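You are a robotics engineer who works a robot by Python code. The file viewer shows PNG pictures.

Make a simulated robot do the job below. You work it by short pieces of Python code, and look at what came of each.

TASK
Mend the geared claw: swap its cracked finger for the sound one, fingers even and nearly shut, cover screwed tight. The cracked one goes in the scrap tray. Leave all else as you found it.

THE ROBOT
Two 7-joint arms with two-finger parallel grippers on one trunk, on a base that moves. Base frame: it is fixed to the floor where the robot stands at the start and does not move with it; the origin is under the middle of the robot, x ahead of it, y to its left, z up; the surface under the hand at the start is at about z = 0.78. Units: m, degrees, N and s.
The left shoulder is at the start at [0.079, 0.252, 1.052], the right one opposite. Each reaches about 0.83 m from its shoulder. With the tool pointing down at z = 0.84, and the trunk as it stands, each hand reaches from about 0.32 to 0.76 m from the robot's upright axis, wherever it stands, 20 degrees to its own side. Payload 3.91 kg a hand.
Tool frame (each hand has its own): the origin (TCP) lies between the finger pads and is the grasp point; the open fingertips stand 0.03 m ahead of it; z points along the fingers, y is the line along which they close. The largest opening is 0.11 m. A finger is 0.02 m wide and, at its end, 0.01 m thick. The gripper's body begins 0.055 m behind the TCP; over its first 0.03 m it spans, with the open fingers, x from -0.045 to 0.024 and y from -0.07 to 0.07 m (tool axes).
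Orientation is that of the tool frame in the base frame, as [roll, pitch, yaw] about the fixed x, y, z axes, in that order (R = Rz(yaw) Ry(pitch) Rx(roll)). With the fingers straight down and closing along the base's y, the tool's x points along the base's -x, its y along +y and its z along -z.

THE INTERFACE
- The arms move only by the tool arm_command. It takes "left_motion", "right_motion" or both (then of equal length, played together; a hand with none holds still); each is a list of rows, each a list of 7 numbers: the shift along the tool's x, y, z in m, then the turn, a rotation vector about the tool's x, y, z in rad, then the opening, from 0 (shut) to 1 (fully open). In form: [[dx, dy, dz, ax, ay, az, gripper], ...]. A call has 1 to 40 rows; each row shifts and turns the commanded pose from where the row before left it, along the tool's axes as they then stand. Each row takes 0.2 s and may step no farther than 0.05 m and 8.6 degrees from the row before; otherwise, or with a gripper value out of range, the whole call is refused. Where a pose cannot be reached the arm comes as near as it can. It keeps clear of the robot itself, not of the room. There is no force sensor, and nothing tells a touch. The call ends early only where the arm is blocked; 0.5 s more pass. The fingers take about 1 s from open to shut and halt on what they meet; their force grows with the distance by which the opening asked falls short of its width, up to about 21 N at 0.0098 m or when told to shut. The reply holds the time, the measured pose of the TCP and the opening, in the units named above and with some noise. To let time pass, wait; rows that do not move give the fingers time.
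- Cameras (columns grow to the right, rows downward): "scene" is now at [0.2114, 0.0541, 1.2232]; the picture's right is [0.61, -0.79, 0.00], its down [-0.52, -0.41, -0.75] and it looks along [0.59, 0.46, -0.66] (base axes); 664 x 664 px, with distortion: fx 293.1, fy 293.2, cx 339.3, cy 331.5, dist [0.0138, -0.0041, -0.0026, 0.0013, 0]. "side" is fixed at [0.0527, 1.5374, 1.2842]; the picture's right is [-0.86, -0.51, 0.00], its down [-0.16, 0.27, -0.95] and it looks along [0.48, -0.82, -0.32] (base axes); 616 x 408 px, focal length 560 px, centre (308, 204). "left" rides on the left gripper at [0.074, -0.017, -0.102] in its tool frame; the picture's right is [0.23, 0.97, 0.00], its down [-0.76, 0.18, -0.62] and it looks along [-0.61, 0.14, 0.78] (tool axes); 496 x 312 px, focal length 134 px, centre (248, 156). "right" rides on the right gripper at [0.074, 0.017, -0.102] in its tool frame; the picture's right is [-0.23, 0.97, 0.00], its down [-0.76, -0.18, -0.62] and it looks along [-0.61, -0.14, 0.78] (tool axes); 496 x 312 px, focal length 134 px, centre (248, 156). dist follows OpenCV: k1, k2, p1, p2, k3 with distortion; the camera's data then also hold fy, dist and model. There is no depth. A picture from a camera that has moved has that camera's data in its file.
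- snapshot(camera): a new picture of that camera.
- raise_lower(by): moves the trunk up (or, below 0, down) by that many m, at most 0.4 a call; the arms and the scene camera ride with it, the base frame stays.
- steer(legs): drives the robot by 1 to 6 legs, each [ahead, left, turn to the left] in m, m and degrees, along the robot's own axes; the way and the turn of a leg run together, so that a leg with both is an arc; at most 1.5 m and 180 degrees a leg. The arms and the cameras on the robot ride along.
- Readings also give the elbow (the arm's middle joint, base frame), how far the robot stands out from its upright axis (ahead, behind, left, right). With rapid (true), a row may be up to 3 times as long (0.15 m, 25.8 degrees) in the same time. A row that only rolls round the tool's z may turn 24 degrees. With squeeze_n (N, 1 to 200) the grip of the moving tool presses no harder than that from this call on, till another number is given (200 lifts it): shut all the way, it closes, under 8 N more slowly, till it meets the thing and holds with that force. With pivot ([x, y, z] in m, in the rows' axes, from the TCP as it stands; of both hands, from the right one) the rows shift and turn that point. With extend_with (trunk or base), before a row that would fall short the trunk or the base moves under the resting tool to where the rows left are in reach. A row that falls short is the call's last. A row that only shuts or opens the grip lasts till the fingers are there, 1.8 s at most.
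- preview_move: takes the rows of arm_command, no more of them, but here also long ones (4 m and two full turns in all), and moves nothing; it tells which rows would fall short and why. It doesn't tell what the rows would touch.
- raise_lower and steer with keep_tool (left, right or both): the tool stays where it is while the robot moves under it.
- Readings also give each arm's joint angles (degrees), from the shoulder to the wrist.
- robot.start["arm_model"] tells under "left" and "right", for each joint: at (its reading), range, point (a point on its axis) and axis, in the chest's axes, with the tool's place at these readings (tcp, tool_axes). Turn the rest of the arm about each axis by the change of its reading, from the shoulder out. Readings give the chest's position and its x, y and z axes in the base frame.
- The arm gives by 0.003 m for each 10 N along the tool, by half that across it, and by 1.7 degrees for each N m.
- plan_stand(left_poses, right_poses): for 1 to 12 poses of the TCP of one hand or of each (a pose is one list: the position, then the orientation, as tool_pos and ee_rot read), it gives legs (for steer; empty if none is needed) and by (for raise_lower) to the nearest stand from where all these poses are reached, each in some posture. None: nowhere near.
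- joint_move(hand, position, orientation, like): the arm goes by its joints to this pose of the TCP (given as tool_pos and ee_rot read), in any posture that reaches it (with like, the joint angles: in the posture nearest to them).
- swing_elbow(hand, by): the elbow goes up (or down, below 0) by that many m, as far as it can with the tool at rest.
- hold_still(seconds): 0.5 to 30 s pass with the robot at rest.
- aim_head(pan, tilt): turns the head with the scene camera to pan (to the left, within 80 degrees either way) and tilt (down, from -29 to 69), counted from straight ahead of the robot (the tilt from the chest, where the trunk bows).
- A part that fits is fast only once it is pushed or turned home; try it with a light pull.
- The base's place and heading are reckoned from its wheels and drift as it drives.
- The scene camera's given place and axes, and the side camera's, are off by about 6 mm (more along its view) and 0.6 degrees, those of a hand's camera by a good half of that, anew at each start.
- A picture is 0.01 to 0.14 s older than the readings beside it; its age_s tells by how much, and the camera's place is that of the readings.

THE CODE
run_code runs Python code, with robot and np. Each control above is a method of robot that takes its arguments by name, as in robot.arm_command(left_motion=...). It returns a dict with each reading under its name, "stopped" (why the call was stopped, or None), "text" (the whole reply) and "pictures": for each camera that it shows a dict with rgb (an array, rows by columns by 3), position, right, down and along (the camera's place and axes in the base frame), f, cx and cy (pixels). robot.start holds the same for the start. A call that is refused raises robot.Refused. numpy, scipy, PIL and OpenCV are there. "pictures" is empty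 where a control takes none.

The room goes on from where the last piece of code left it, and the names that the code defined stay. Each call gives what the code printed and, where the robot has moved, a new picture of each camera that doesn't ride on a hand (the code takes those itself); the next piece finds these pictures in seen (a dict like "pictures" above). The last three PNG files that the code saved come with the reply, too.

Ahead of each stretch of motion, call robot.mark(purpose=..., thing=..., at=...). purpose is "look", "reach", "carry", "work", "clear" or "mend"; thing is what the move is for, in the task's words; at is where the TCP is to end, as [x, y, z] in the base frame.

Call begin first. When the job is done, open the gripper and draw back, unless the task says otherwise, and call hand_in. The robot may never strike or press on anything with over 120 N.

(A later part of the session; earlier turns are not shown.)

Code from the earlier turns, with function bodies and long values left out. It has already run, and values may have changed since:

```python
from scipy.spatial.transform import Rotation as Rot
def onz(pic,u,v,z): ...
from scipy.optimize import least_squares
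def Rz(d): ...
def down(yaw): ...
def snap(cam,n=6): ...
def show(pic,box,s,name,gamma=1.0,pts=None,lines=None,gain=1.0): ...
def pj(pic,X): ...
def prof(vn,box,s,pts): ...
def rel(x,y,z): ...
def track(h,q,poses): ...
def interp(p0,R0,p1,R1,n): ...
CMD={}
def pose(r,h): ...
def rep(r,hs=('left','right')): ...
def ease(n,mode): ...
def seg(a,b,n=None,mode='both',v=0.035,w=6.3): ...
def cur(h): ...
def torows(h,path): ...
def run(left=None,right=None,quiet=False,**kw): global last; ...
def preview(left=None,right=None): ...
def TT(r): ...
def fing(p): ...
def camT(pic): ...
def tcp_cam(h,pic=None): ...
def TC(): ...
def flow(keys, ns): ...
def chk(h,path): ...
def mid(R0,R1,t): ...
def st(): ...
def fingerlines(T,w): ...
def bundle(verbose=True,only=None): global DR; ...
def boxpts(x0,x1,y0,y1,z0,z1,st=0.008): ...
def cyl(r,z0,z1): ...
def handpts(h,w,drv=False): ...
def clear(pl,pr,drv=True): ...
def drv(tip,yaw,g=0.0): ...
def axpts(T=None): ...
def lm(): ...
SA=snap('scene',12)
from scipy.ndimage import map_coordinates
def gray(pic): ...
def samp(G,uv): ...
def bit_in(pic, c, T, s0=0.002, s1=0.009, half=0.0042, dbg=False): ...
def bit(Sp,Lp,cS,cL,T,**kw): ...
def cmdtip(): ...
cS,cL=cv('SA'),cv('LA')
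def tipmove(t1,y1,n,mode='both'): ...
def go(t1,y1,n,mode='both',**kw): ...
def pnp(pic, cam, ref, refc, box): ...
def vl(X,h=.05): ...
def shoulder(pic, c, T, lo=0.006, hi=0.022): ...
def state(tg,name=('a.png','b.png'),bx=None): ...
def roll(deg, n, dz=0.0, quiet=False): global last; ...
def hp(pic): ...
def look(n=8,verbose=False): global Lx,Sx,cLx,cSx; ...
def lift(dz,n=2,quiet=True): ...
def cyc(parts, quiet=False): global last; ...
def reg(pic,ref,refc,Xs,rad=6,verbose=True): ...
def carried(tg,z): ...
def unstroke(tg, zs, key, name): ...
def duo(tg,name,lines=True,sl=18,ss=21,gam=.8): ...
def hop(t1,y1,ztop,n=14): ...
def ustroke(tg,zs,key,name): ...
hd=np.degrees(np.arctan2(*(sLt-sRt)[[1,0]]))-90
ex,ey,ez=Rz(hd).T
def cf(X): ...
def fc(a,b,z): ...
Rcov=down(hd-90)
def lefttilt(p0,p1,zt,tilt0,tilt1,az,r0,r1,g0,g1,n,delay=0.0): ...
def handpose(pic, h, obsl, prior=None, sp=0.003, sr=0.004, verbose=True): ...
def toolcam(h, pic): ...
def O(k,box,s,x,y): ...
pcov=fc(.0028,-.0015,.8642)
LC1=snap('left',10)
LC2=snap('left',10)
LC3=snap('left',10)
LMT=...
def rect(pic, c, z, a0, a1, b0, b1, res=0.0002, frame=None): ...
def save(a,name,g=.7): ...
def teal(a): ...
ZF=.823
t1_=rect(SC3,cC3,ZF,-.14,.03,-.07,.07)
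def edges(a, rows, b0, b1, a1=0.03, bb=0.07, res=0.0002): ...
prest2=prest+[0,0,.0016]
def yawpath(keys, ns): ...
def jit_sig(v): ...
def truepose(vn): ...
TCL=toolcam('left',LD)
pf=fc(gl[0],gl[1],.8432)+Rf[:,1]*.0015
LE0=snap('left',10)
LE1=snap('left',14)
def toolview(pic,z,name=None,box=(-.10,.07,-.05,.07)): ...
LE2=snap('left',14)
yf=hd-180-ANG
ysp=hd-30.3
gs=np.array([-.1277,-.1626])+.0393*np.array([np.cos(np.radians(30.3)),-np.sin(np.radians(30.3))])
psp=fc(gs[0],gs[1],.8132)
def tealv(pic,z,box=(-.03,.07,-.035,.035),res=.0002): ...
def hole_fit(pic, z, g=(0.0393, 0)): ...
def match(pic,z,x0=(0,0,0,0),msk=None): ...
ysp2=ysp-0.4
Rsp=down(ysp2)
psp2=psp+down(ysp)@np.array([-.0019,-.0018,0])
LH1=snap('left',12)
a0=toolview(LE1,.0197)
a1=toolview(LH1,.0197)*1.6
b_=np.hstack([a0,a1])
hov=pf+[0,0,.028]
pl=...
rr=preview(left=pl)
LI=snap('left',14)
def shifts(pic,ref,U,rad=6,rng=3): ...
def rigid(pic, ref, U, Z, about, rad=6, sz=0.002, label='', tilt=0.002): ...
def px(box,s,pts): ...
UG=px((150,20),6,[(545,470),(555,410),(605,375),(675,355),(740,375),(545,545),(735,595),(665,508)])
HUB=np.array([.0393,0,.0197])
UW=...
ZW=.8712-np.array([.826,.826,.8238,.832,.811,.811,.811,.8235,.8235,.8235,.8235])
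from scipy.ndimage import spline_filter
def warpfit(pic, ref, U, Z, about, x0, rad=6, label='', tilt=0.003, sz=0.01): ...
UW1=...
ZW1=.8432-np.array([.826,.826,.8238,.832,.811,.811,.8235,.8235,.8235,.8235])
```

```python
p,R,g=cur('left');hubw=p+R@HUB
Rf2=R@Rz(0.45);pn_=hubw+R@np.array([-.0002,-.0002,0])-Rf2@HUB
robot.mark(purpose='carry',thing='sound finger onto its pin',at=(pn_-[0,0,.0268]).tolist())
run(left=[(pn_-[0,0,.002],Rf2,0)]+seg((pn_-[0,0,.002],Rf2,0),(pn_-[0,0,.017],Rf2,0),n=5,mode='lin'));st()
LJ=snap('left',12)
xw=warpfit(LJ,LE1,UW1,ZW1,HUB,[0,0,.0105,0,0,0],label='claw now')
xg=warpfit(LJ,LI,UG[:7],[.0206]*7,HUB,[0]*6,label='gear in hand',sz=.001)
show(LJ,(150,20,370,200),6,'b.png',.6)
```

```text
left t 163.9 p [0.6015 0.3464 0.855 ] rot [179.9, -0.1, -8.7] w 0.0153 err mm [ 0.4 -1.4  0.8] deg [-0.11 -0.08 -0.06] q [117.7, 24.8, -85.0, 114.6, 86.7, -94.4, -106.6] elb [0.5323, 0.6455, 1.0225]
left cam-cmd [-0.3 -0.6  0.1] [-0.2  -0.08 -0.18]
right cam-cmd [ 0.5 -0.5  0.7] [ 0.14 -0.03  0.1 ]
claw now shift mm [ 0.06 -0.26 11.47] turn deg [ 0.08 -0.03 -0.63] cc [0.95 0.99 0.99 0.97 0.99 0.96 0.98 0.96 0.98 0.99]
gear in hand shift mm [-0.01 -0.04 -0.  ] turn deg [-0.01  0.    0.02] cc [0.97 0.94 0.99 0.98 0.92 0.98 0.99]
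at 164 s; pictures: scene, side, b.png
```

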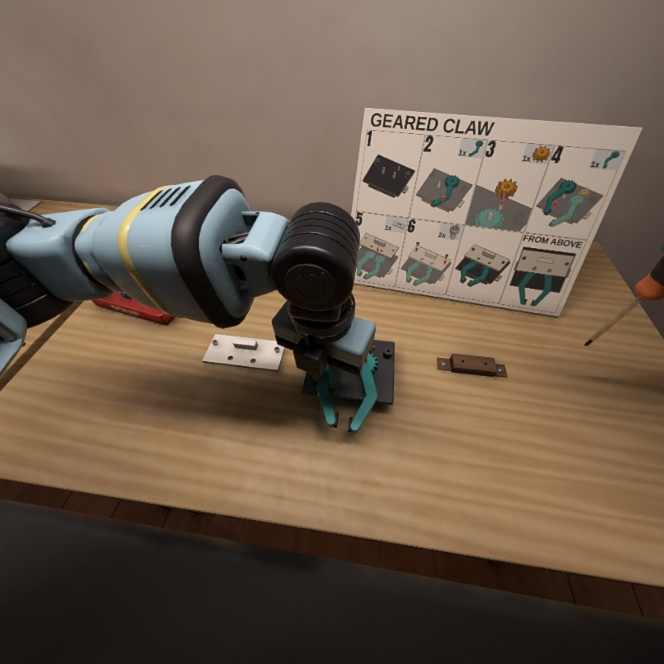

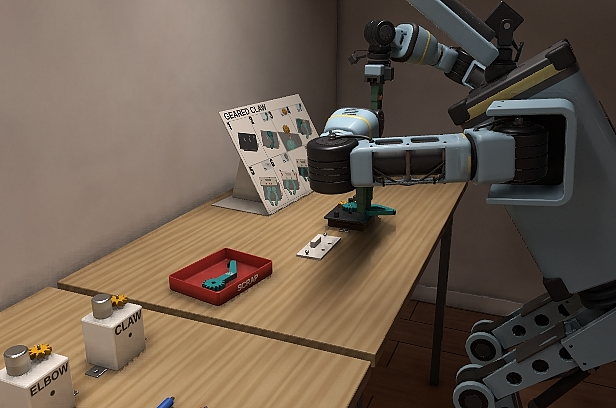

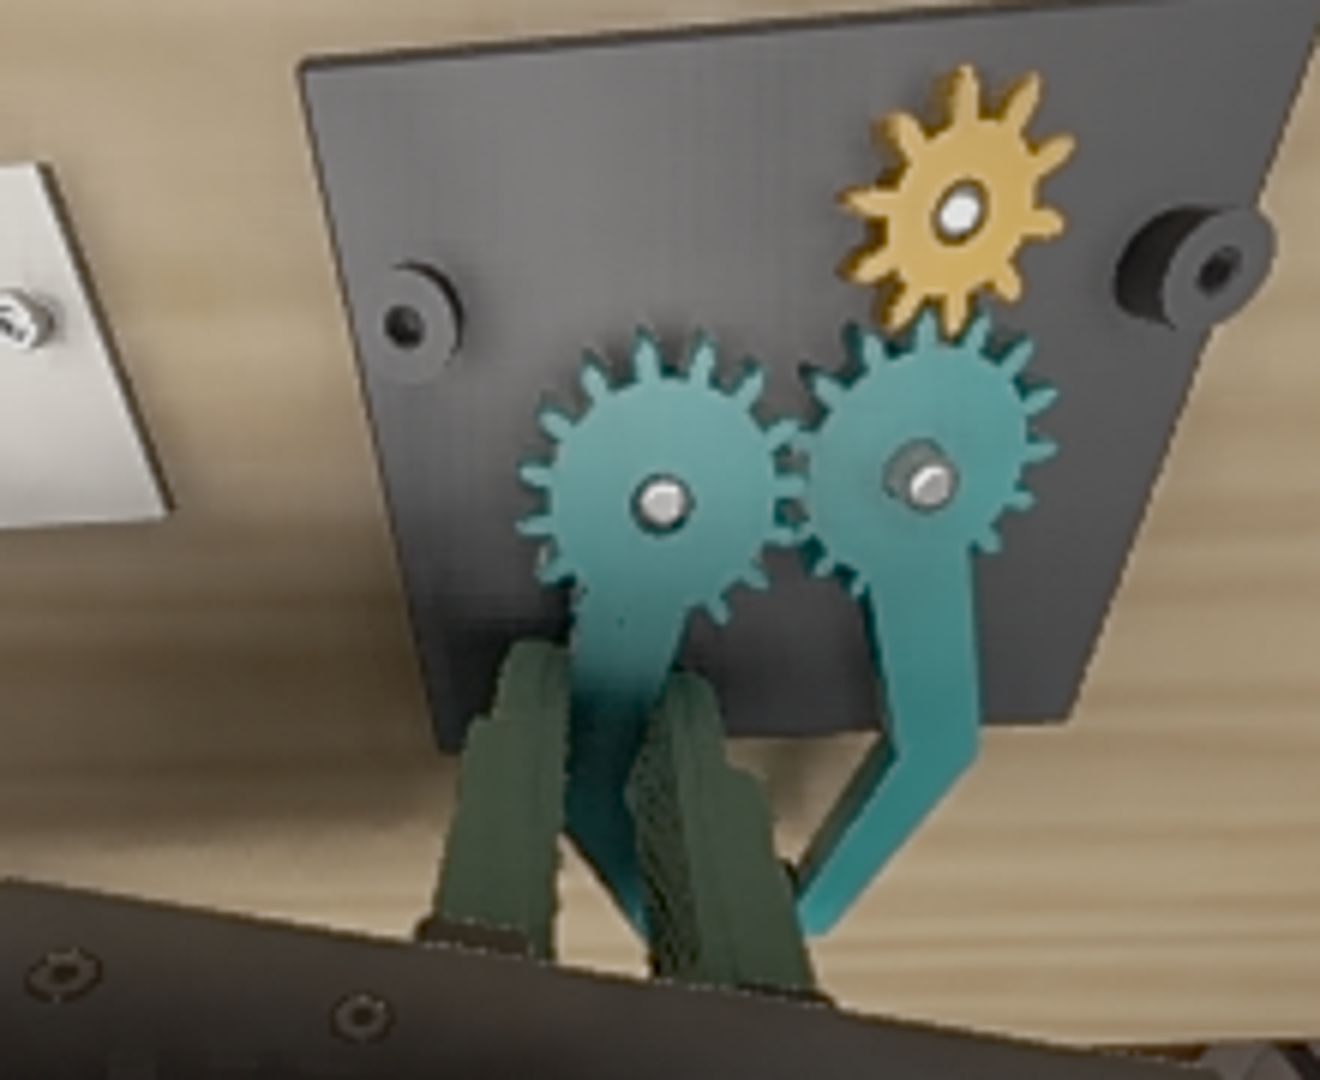

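```python
p,R,g=cur('left');hubw=p+R@HUB;Rf3=R@Rz(-0.2);pseat=hubw-Rf3@HUB-[0,0,.0113]
run(left=seg(cur('left'),(pseat,Rf3,0),n=5,mode='lin'));st()
LK=snap('left',12)
xw=warpfit(LK,LE1,UW1,ZW1,HUB,[0,0,.001,0,0,0],label='claw now')
xg=warpfit(LK,LI,UG[:7],[.0206]*7,HUB,[0]*6,label='gear in hand',sz=.001)
show(LK,(150,20,370,200),6,'b.png',.6)
```

```text
left t 165.2 p [0.6015 0.3479 0.8445] rot [-179.9, 0.0, -8.6] w 0.0153 err mm [0.4 0.2 1.6] deg [ 0.1  -0.01 -0.16] q [116.8, 24.6, -85.7, 114.3, 85.5, -94.0, -106.6] elb [0.5302, 0.647, 1.0167]
left cam-cmd [ 0.  -1.4  2.9] [ 0.1  -0.01 -0.21]
right cam-cmd [ 0.2 -0.3  0.9] [ 0.14 -0.05  0.1 ]
claw now shift mm [ 0.13 -0.22  1.7 ] turn deg [-0.02  0.05 -0.52] cc [0.99 0.99 0.99 0.97 1.   0.98 0.98 0.98 0.99 0.99]
gear in hand shift mm [-0.11  0.02  0.26] turn deg [ 0.01  0.02 -0.07] cc [0.94 0.85 0.93 0.94 0.9  0.97 0.98]
at 165 s; pictures: scene, side, b.png
```

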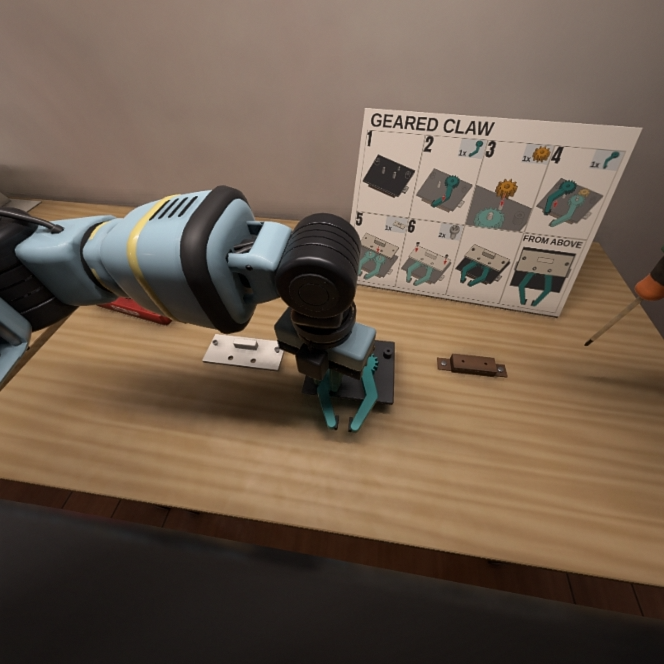

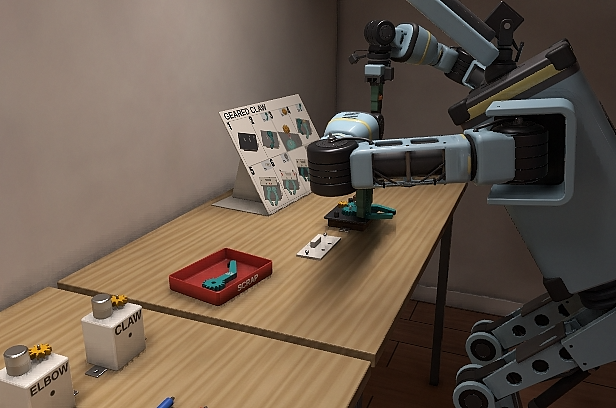

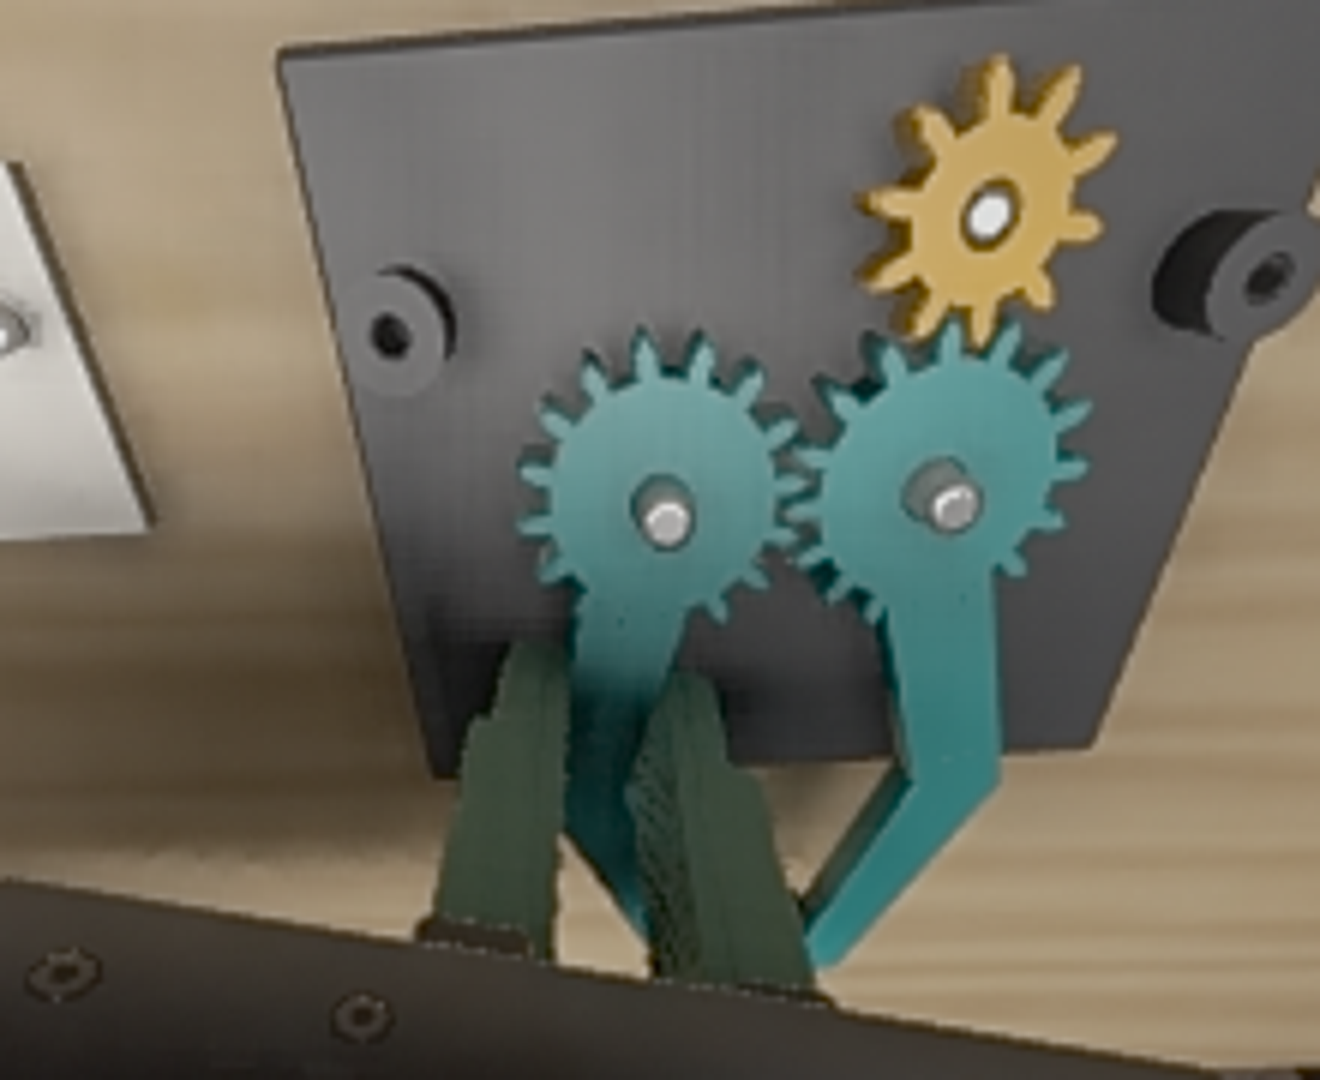

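```python
robot.mark(purpose='clear',thing='sound finger',at=(pseat+[0,0,.035]).tolist())
pz=pseat+[0,0,.001]
run(left=[(pz,Rf3,.26)],quiet=True)
LK2=snap('left',10)
xw=warpfit(LK2,LE0,UW1,ZW1,HUB,[0,0,.001,0,0,0],label='claw now')
xg=warpfit(LK2,LE0,np.r_[UG[:7],px((150,20),6,[(560,815),(660,790),(690,960)])],[.0197]*10,HUB,[0,0,.001,0,0,0],label='new finger vs old',sz=.003)
yf3=yf-0.25;yc=hd-90
pl=yawpath([(pz,yf3,.26),(pz+[0,0,.028],yf3,.26),(fc(-.04,.09,.885),yf3+45,.26),(fc(.0,.175,.868),yc-6,.25),(prest2+[0,0,.025],yc,.25)],[3,4,5,2])
chk('left',pl)
robot.mark(purpose='reach',thing='cover',at=prest2.tolist())
run(left=pl,rapid=True);st()
LL=snap('left',10);SL=snap('scene',14)
cSL=reg(SL,SA,cS,[LMT[i] for i in(0,1,2,3,4,5,8,10,11)])
t3_=rect(SL,cSL,ZF,-.14,.03,-.07,.07);save(np.hstack([t1_,t3_]),'a.png');show(LL,(150,20,340,190),6,'b.png',.6)
for a_ in(t1_,t3_):
    for b0,b1 in((.006,.05),(-.05,-.006)):
        E=edges(a_,[-.06,-.09,-.1,-.108],b0,b1);print(((E[:,1]+E[:,2])/2*1e3).round(1))
```

```text
claw now shift mm [0.33 0.51 0.44] turn deg [ 0.01  0.08 -0.52] cc [0.98 0.99 0.98 0.97 0.99 0.99 0.98 0.99 0.93 0.99]
new finger vs old shift mm [0.12 0.15 0.62] turn deg [-0.07 -0.18 -0.23] cc [0.97 0.95 0.98 0.96 0.98 0.97 0.94 0.82 0.92 0.8 ]
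left 14 max step 0.0224 14.8
left t 169.2 p [0.6448 0.5106 0.8425] rot [180.0, 0.0, 97.9] w 0.0284 err mm [ 0.7  0.1 -1.3] deg [ 0.   -0.    0.09] q [115.2, 47.1, -83.1, 111.0, 85.5, -93.0, -26.2] elb [0.4461, 0.7499, 1.0202]
left cam-cmd [ 0.3  1.  -1. ] [ 0.05 -0.01 -0.14]
right cam-cmd [ 0.5 -0.2  0.8] [ 0.13 -0.03  0.09]
reg mm [ 0.8  0.2 -2.5] given [ 0.6  0.2 -2.5] deg [-0.03  0.02 -0.02] cc [0.96 0.7  1.   1.   0.94 0.97 0.99 0.98 0.98] res 0.25
[30.  30.7 26.6 23.3]
[-30.  -30.7 -26.5 -23.6]
[30.  30.4 26.3 23. ]
[-30.2 -30.7 -26.4 -23.6]
at 169 s; pictures: scene, side, a.png, b.png
```

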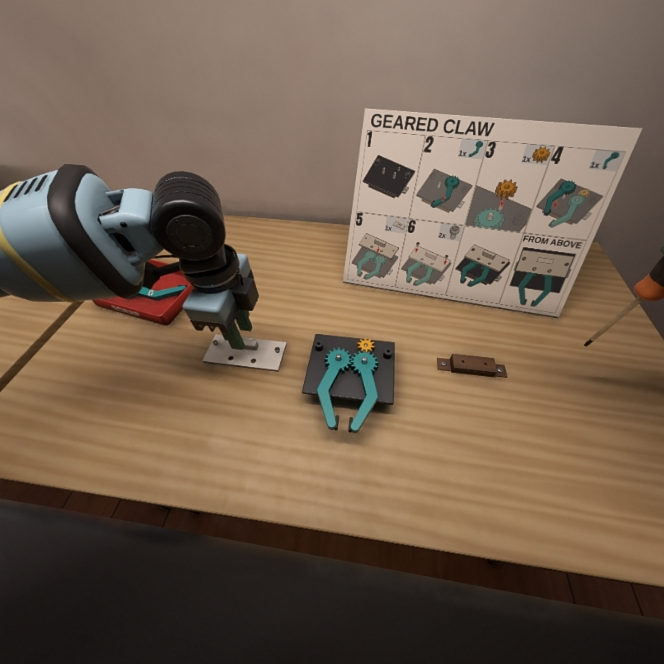

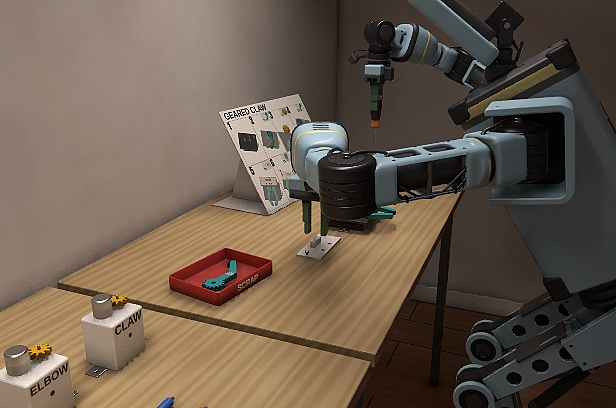

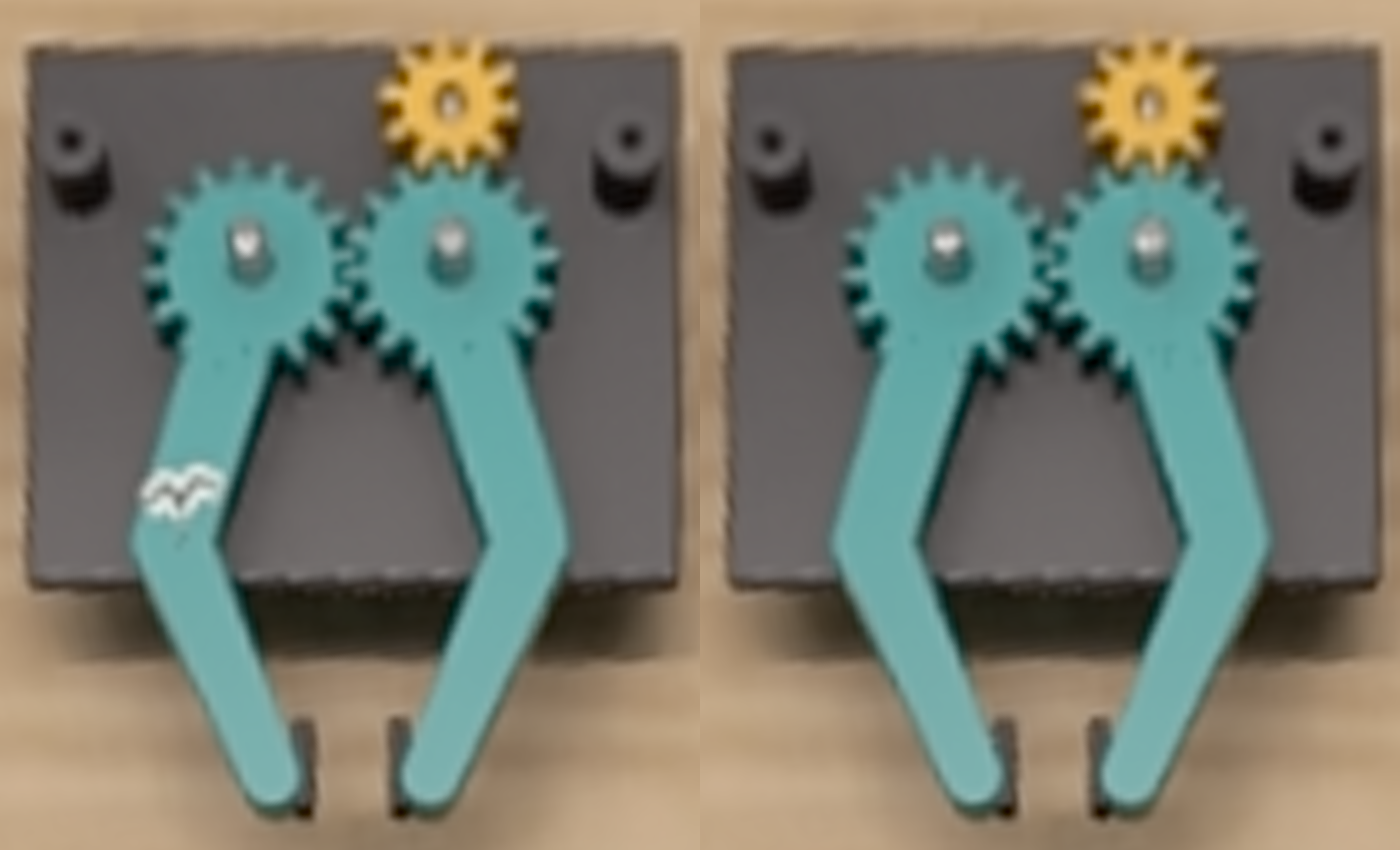

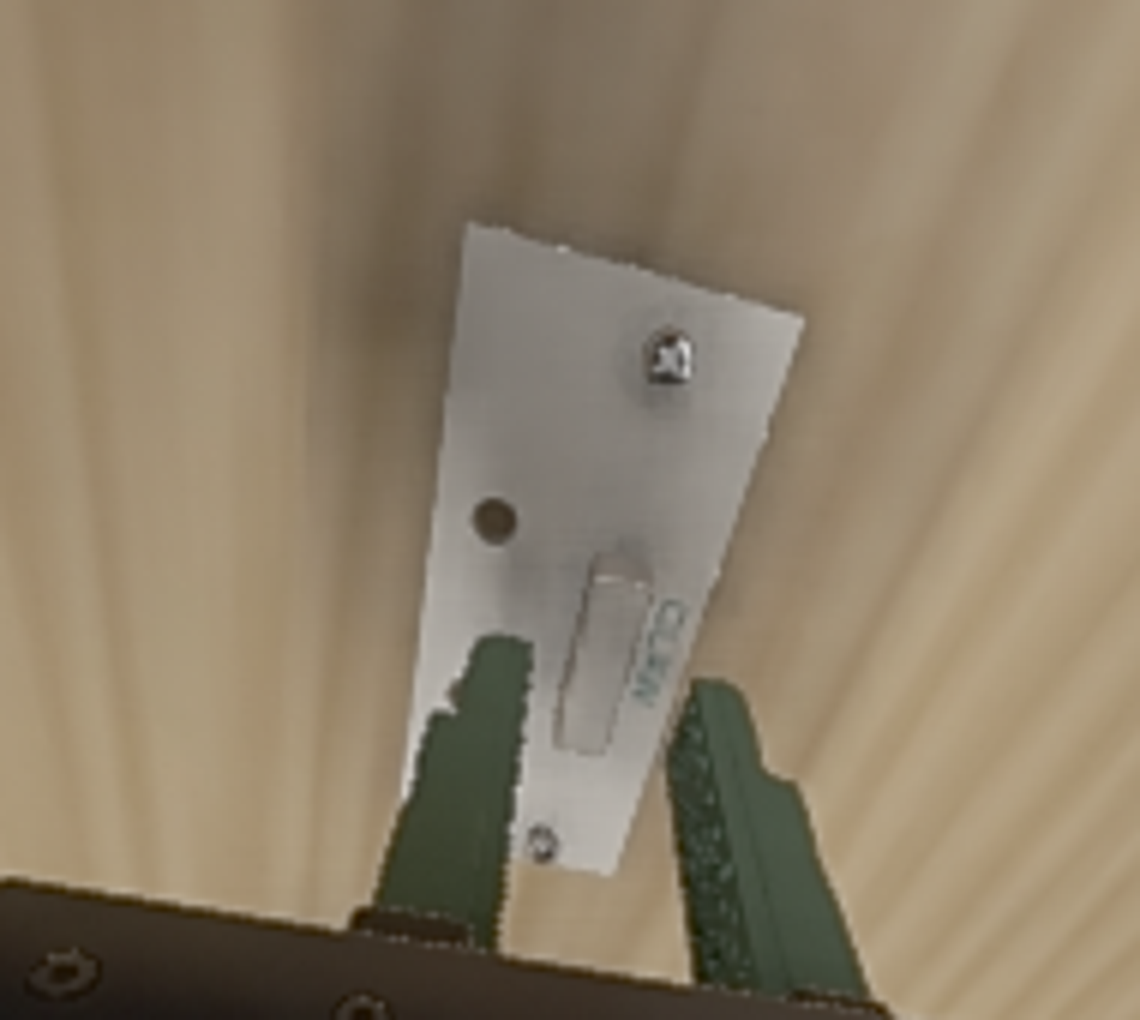

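```python
ZC=.8642-.8315
UC=px((150,20),6,[(445,228),(839,338),(483,565),(615,938),(640,283),(425,420),(780,510)]);CVP=np.array([0,-.026,ZC])
xc=warpfit(LL,LC3,UC[[0,1,2,4,5,6]],[ZC]*6,CVP,[0,0,.024,0,0,0],label='cover on table',tilt=.002)
pg=CMD['left'][0]+Rcov@np.array([xc[0],xc[1],0]);pg[2]=prest2[2]+.0006
print(cf(pg),cf(prest2))
assert np.abs(xc[:2]).max()<.003
robot.mark(purpose='reach',thing='cover',at=pg.tolist())
run(left=seg(cur('left'),(pg,Rcov,.22),n=3));run(left=[(pg,Rcov,0)]);st()
LM=snap('left',12);xc=warpfit(LM,LC3,np.r_[UC,px((150,20),6,[(453,752),(382,900)])],[ZC]*9,CVP,[0]*6,label='cover in hand',tilt=.002)
show(LM,(150,20,340,190),6,'b.png',.6)
```

```text
cover on table shift mm [-0.45  0.09 24.09] turn deg [-0.    0.01 -0.21] cc [0.94 0.98 0.94 0.96 0.95 0.98]
[0.0029 0.1845 0.8194] [0.0028 0.185  0.8188]
left t 170.2 p [0.6442 0.5099 0.8195] rot [180.0, -0.1, 97.9] w 0.0241 err mm [-0.  -0.2  0.1] deg [0.1  0.01 0.09] q [112.8, 46.9, -84.1, 110.6, 82.9, -91.0, -26.3] elb [0.4476, 0.7499, 1.0117]
left t 170.7 p [0.6439 0.5096 0.8193] rot [180.0, -0.1, 97.9] w 0.0112 err mm [-0.3 -0.5 -0.1] deg [0.1  0.01 0.09] q [112.8, 46.9, -84.1, 110.6, 82.8, -91.0, -26.2] elb [0.4443, 0.7497, 1.0083]
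left cam-cmd [ 0.6 -0.2 -0.4] [ 0.   -0.06 -0.03]
right cam-cmd [ 0.5 -0.3  0.7] [ 0.14 -0.03  0.1 ]
cover in hand shift mm [ 0.56 -0.04  0.15] turn deg [ 0.02 -0.09  0.07] cc [0.96 0.99 0.96 0.99 0.95 0.98 0.99 0.98 0.98]
at 171 s; pictures: scene, side, b.png
```

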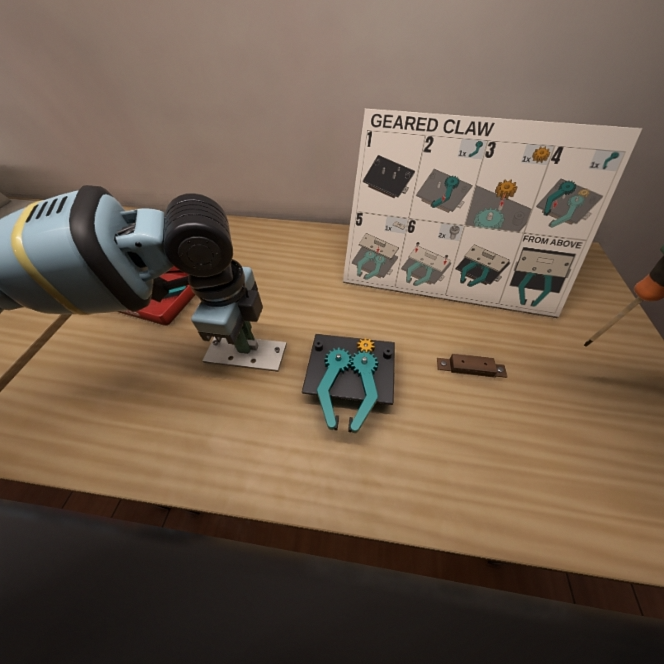

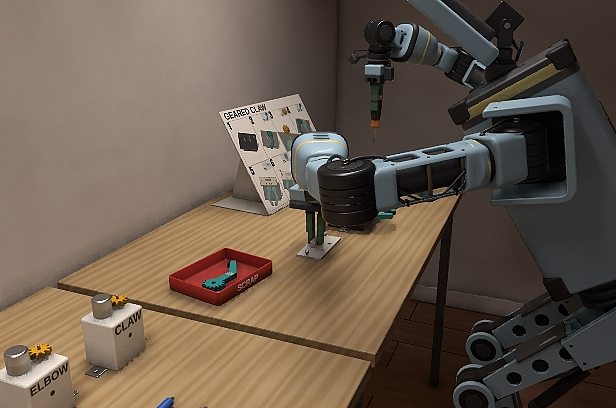

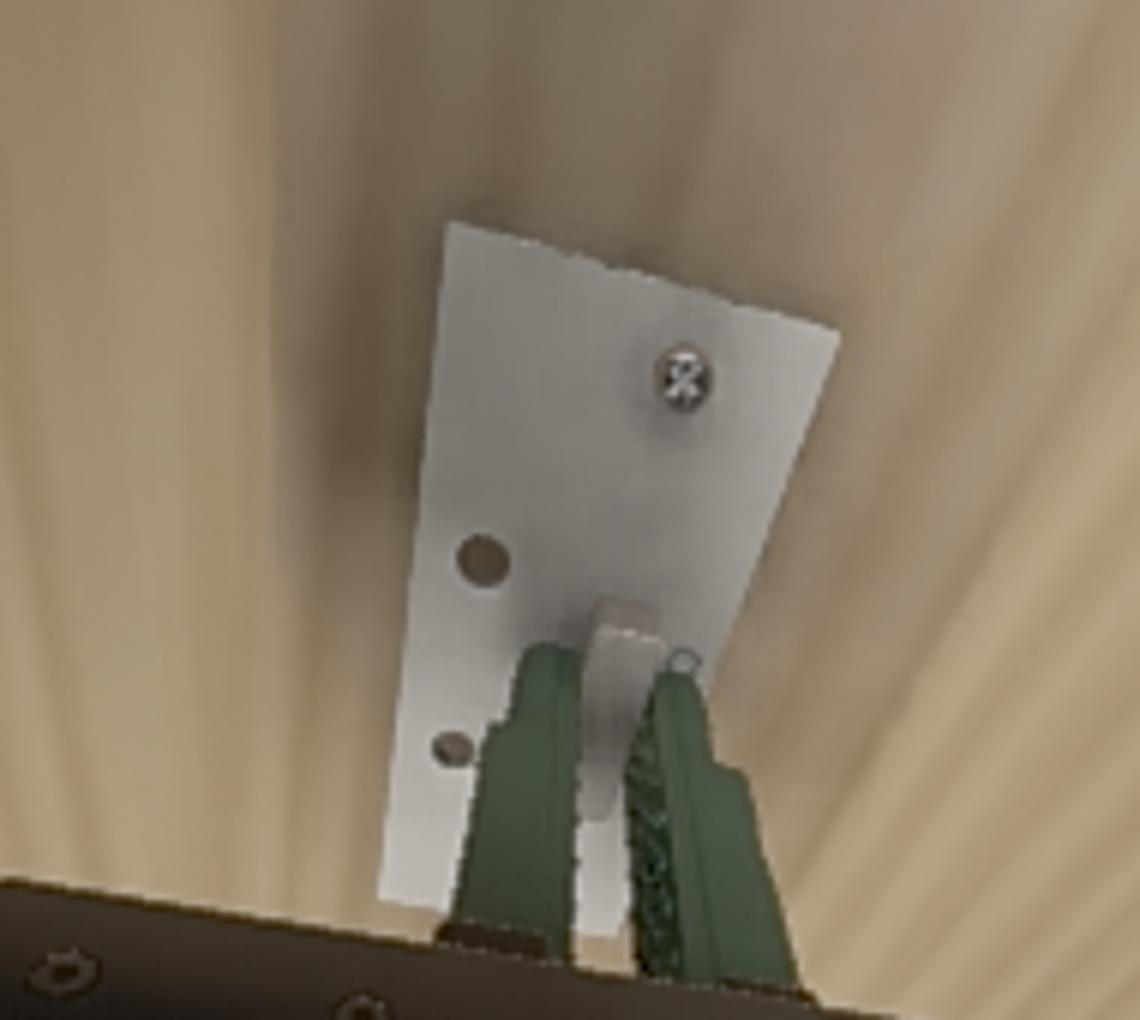

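```python
hovc=pcov+[0,0,.012]-Rcov[:,0]*.0005
pl=flow([cur('left'),(pg+[0,0,.012],Rcov,0),(pg+[0,0,.045]-.005*ey,Rcov,0),(fc(.0028,.13,.886),Rcov,0),(fc(.0028,.015,.886),Rcov,0),(hovc,Rcov,0)],[2,3,3,5,3])
chk('left',pl);print([(round(cf(p)[1],3),round(p[2],3)) for p,R,g in pl])
robot.mark(purpose='carry',thing='cover',at=pcov.tolist())
run(left=pl);st()
LN=snap('left',14);SN=snap('scene',8)
UB=px((150,20),6,[(163,122),(213,815),(200,710),(200,772),(490,190),(605,225),(0,575),(-150,470),(-130,620)]);ZB=.8642-np.array([.811,.811,.8235,.8235,.784,.784,.82,.8235,.8235])
UB=UB[:7];ZB=ZB[:7]
x2=warpfit(LC2,LC1,UB,ZB,CVP,[0,0,.014,0,0,0],label='claw at old lift')
xw=warpfit(LN,LC1,UB,ZB,CVP,[0,0,.012,0,0,0],label='claw now')
UC2=px((150,20),6,[(447,224),(483,565),(453,752),(382,900),(615,938),(630,625),(677,378),(833,335)])
xo=warpfit(LC2,LC1,UC2[[0,3,4,5]],[ZC,ZC,ZC,ZC-.014],CVP,[0]*6,label='cover at old lift',sz=.0005,tilt=.002)
xc=warpfit(LN,LC2,UC2,[ZC]*5+[ZC-.014,ZC-.003,ZC],CVP,[0]*6,label='cover now vs old lift',sz=.0005,tilt=.002)
show(LN,(150,20,340,190),6,'b.png',.6);show(SN,(295,290,415,400),9,'c.png',.7)
```

```text
left 16 max step 0.0274 0.0
[(np.float64(0.185), np.float64(0.823)), (np.float64(0.185), np.float64(0.831)), (np.float64(0.184), np.float64(0.841)), (np.float64(0.182), np.float64(0.854)), (np.float64(0.18), np.float64(0.864)), (np.float64(0.17), np.float64(0.874)), (np.float64(0.151), np.float64(0.882)), (np.float64(0.13), np.float64(0.886)), (np.float64(0.107), np.float64(0.886)), (np.float64(0.08), np.float64(0.886)), (np.float64(0.053), np.float64(0.886)), (np.float64(0.029), np.float64(0.886)), (np.float64(0.015), np.float64(0.886)), (np.float64(0.007), np.float64(0.883)), (np.float64(0.0), np.float64(0.879)), (np.float64(-0.002), np.float64(0.876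))]
left t 174.4 p [0.6697 0.325  0.8764] rot [180.0, 0.0, 97.9] w 0.0112 err mm [ 0.2 -0.3  0.2] deg [ 0.   -0.    0.09] q [119.4, 17.1, -82.7, 97.0, 87.3, -96.7, -10.0] elb [0.5495, 0.6037, 1.0331]
left cam-cmd [ 0.  -0.4  1.7] [-0.02  0.08  0.02]
right cam-cmd [ 0.5 -0.2  0.7] [ 0.14 -0.02  0.1 ]
claw at old lift shift mm [-0.24 -0.21 12.85] turn deg [-0.03  0.08  0.21] cc [0.99 0.98 0.98 0.98 0.96 0.9  0.97]
claw now shift mm [ 0.47 -0.13 11.14] turn deg [-0.07  0.08  0.34] cc [0.99 0.99 0.97 0.98 0.95 0.83 0.98]
cover at old lift shift mm [0.05 0.05 0.01] turn deg [-0.   -0.01 -0.  ] cc [0.95 1.   1.   0.99]
cover now vs old lift shift mm [ 0.7  -0.02 -0.36] turn deg [ 0.02 -0.05  0.17] cc [0.89 0.89 0.99 0.99 1.   0.88 0.73 0.93]
at 174 s; pictures: scene, side, b.png, c.png
```

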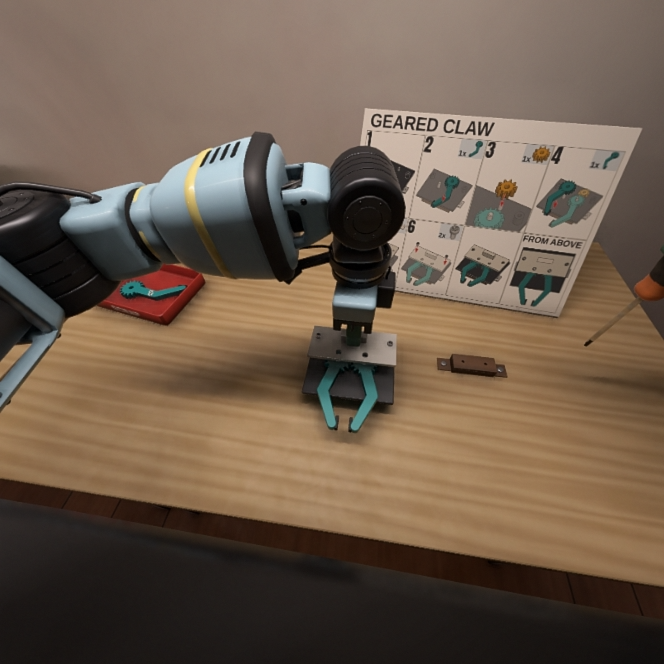

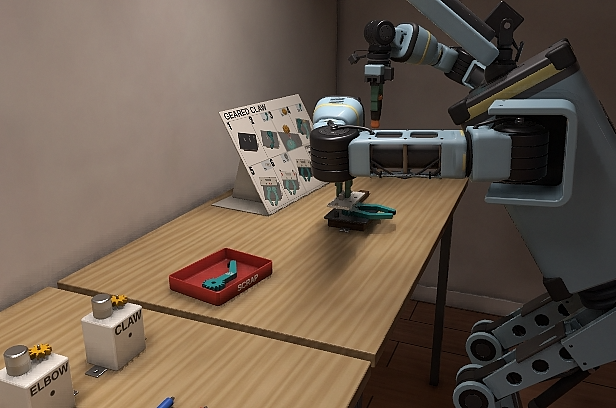

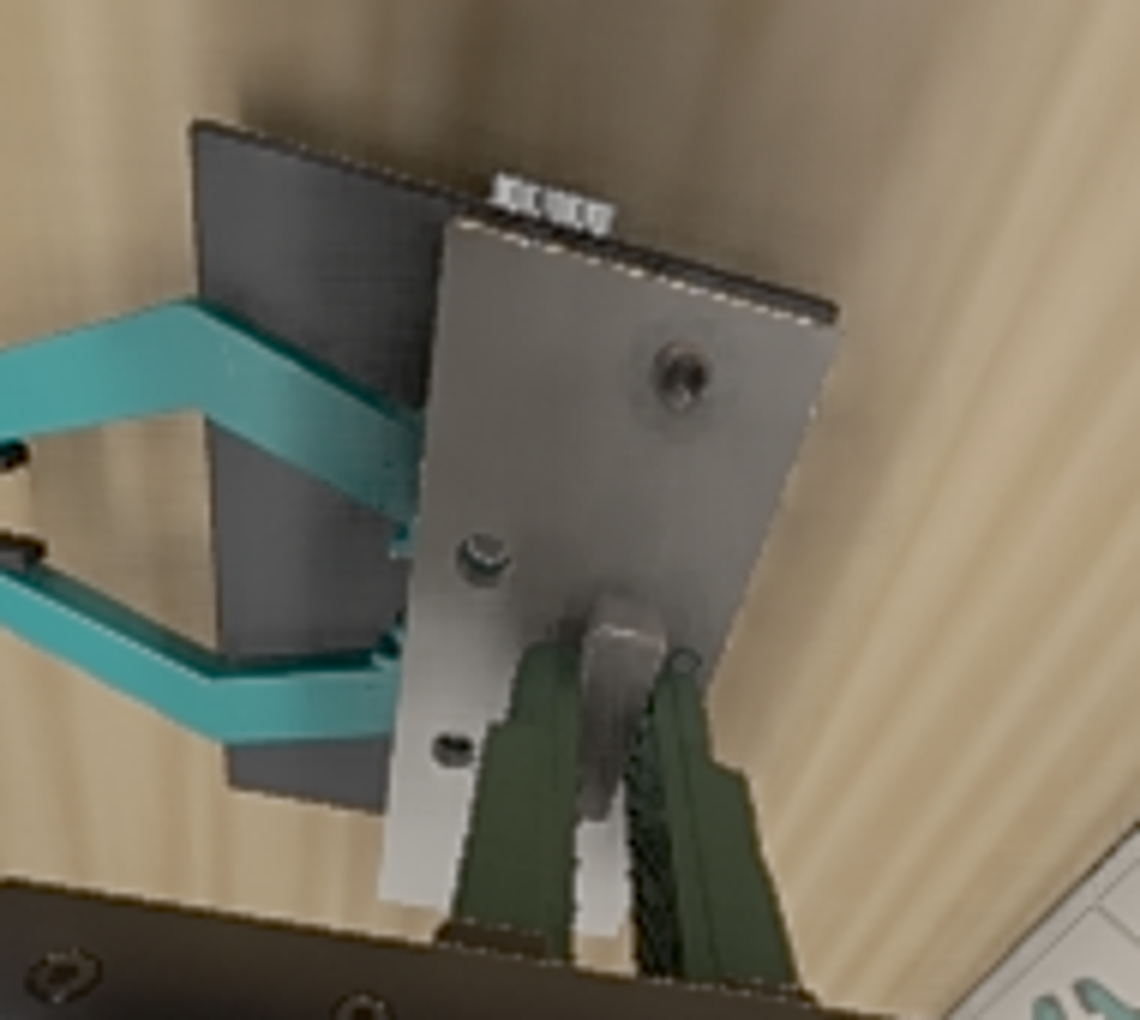

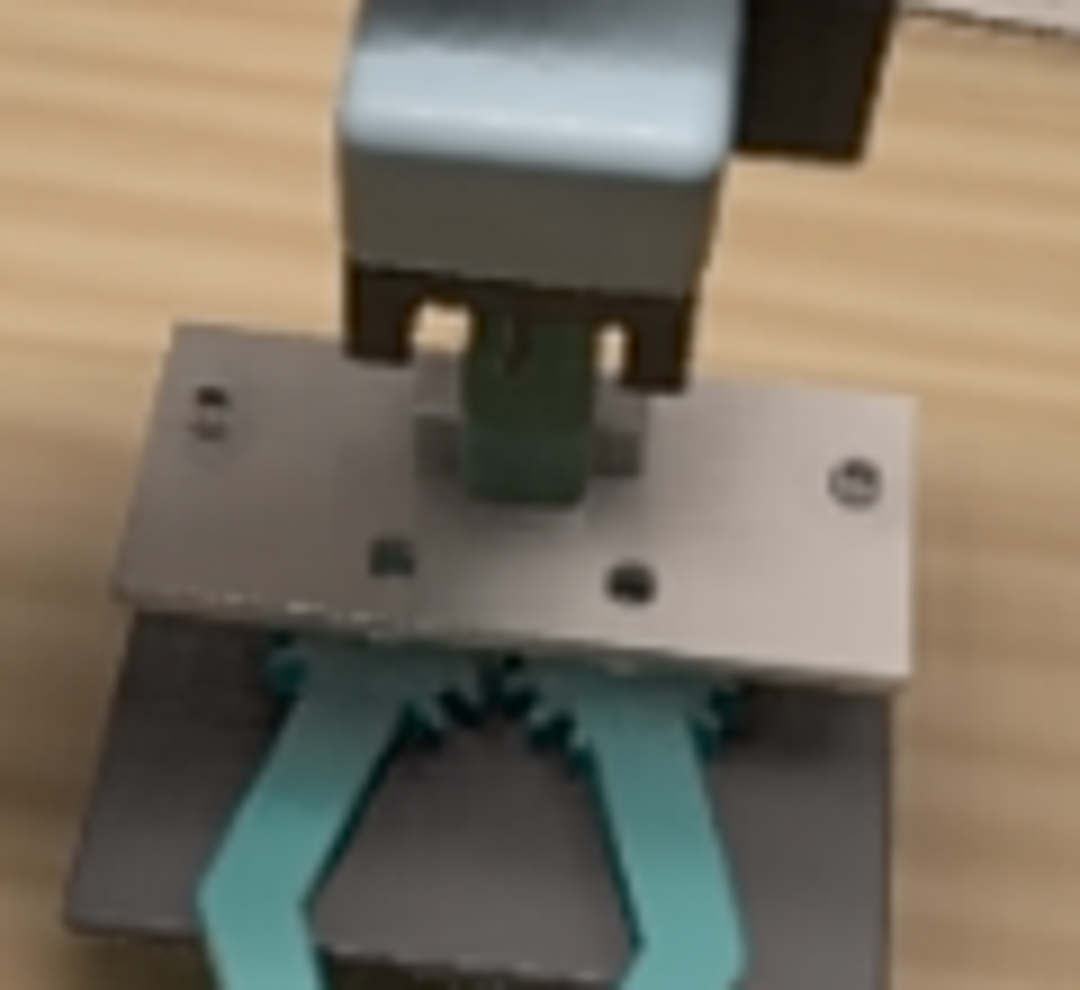

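```python
p,R,g=cur('left');Rc2=R@Rz(0.15);pc2=p+R@CVP+R@np.array([-.00018,-.00013,0])-Rc2@CVP
pend=pc2-[0,0,.0125]
robot.mark(purpose='carry',thing='cover onto its pins',at=pend.tolist())
run(left=[(pc2-[0,0,.002],Rc2,0)]+seg((pc2-[0,0,.002],Rc2,0),(pend,Rc2,0),n=6,mode='lin'));st()
LO=snap('left',14);SO=snap('scene',10)
xw=warpfit(LO,LC1,UB,ZB,CVP,[0,0,.0,0,0,0],label='claw now')
xc=warpfit(LO,LC1,UC2,[ZC]*5+[ZC-.014,ZC-.007,ZC],CVP,[0]*6,label='cover now',sz=.001,tilt=.004)
show(LO,(150,20,340,190),6,'b.png',.6);show(SO,(295,290,415,400),9,'c.png',.7)
```

```text
left t 176.0 p [0.6697 0.3252 0.865 ] rot [180.0, -0.1, 97.9] w 0.0112 err mm [0.3 0.2 1.3] deg [0.1  0.01 0.24] q [118.3, 17.2, -83.3, 97.0, 86.1, -95.9, -10.2] elb [0.5481, 0.607, 1.0262]
left cam-cmd [-0.4  0.2  1.4] [ 0.12 -0.02  0.12]
right cam-cmd [ 0.6 -0.3  0.7] [ 0.14 -0.02  0.09]
claw now shift mm [ 0.49 -0.29 -0.04] turn deg [-0.05  0.04  0.23] cc [0.99 0.99 0.98 0.98 0.97 0.81 0.99]
cover now shift mm [ 0.48 -0.2   0.56] turn deg [ 0.01 -0.41  0.04] cc [0.89 0.71 0.92 0.98 1.   0.9  0.8  0.95]
at 176 s; pictures: scene, side, b.png, c.png
```

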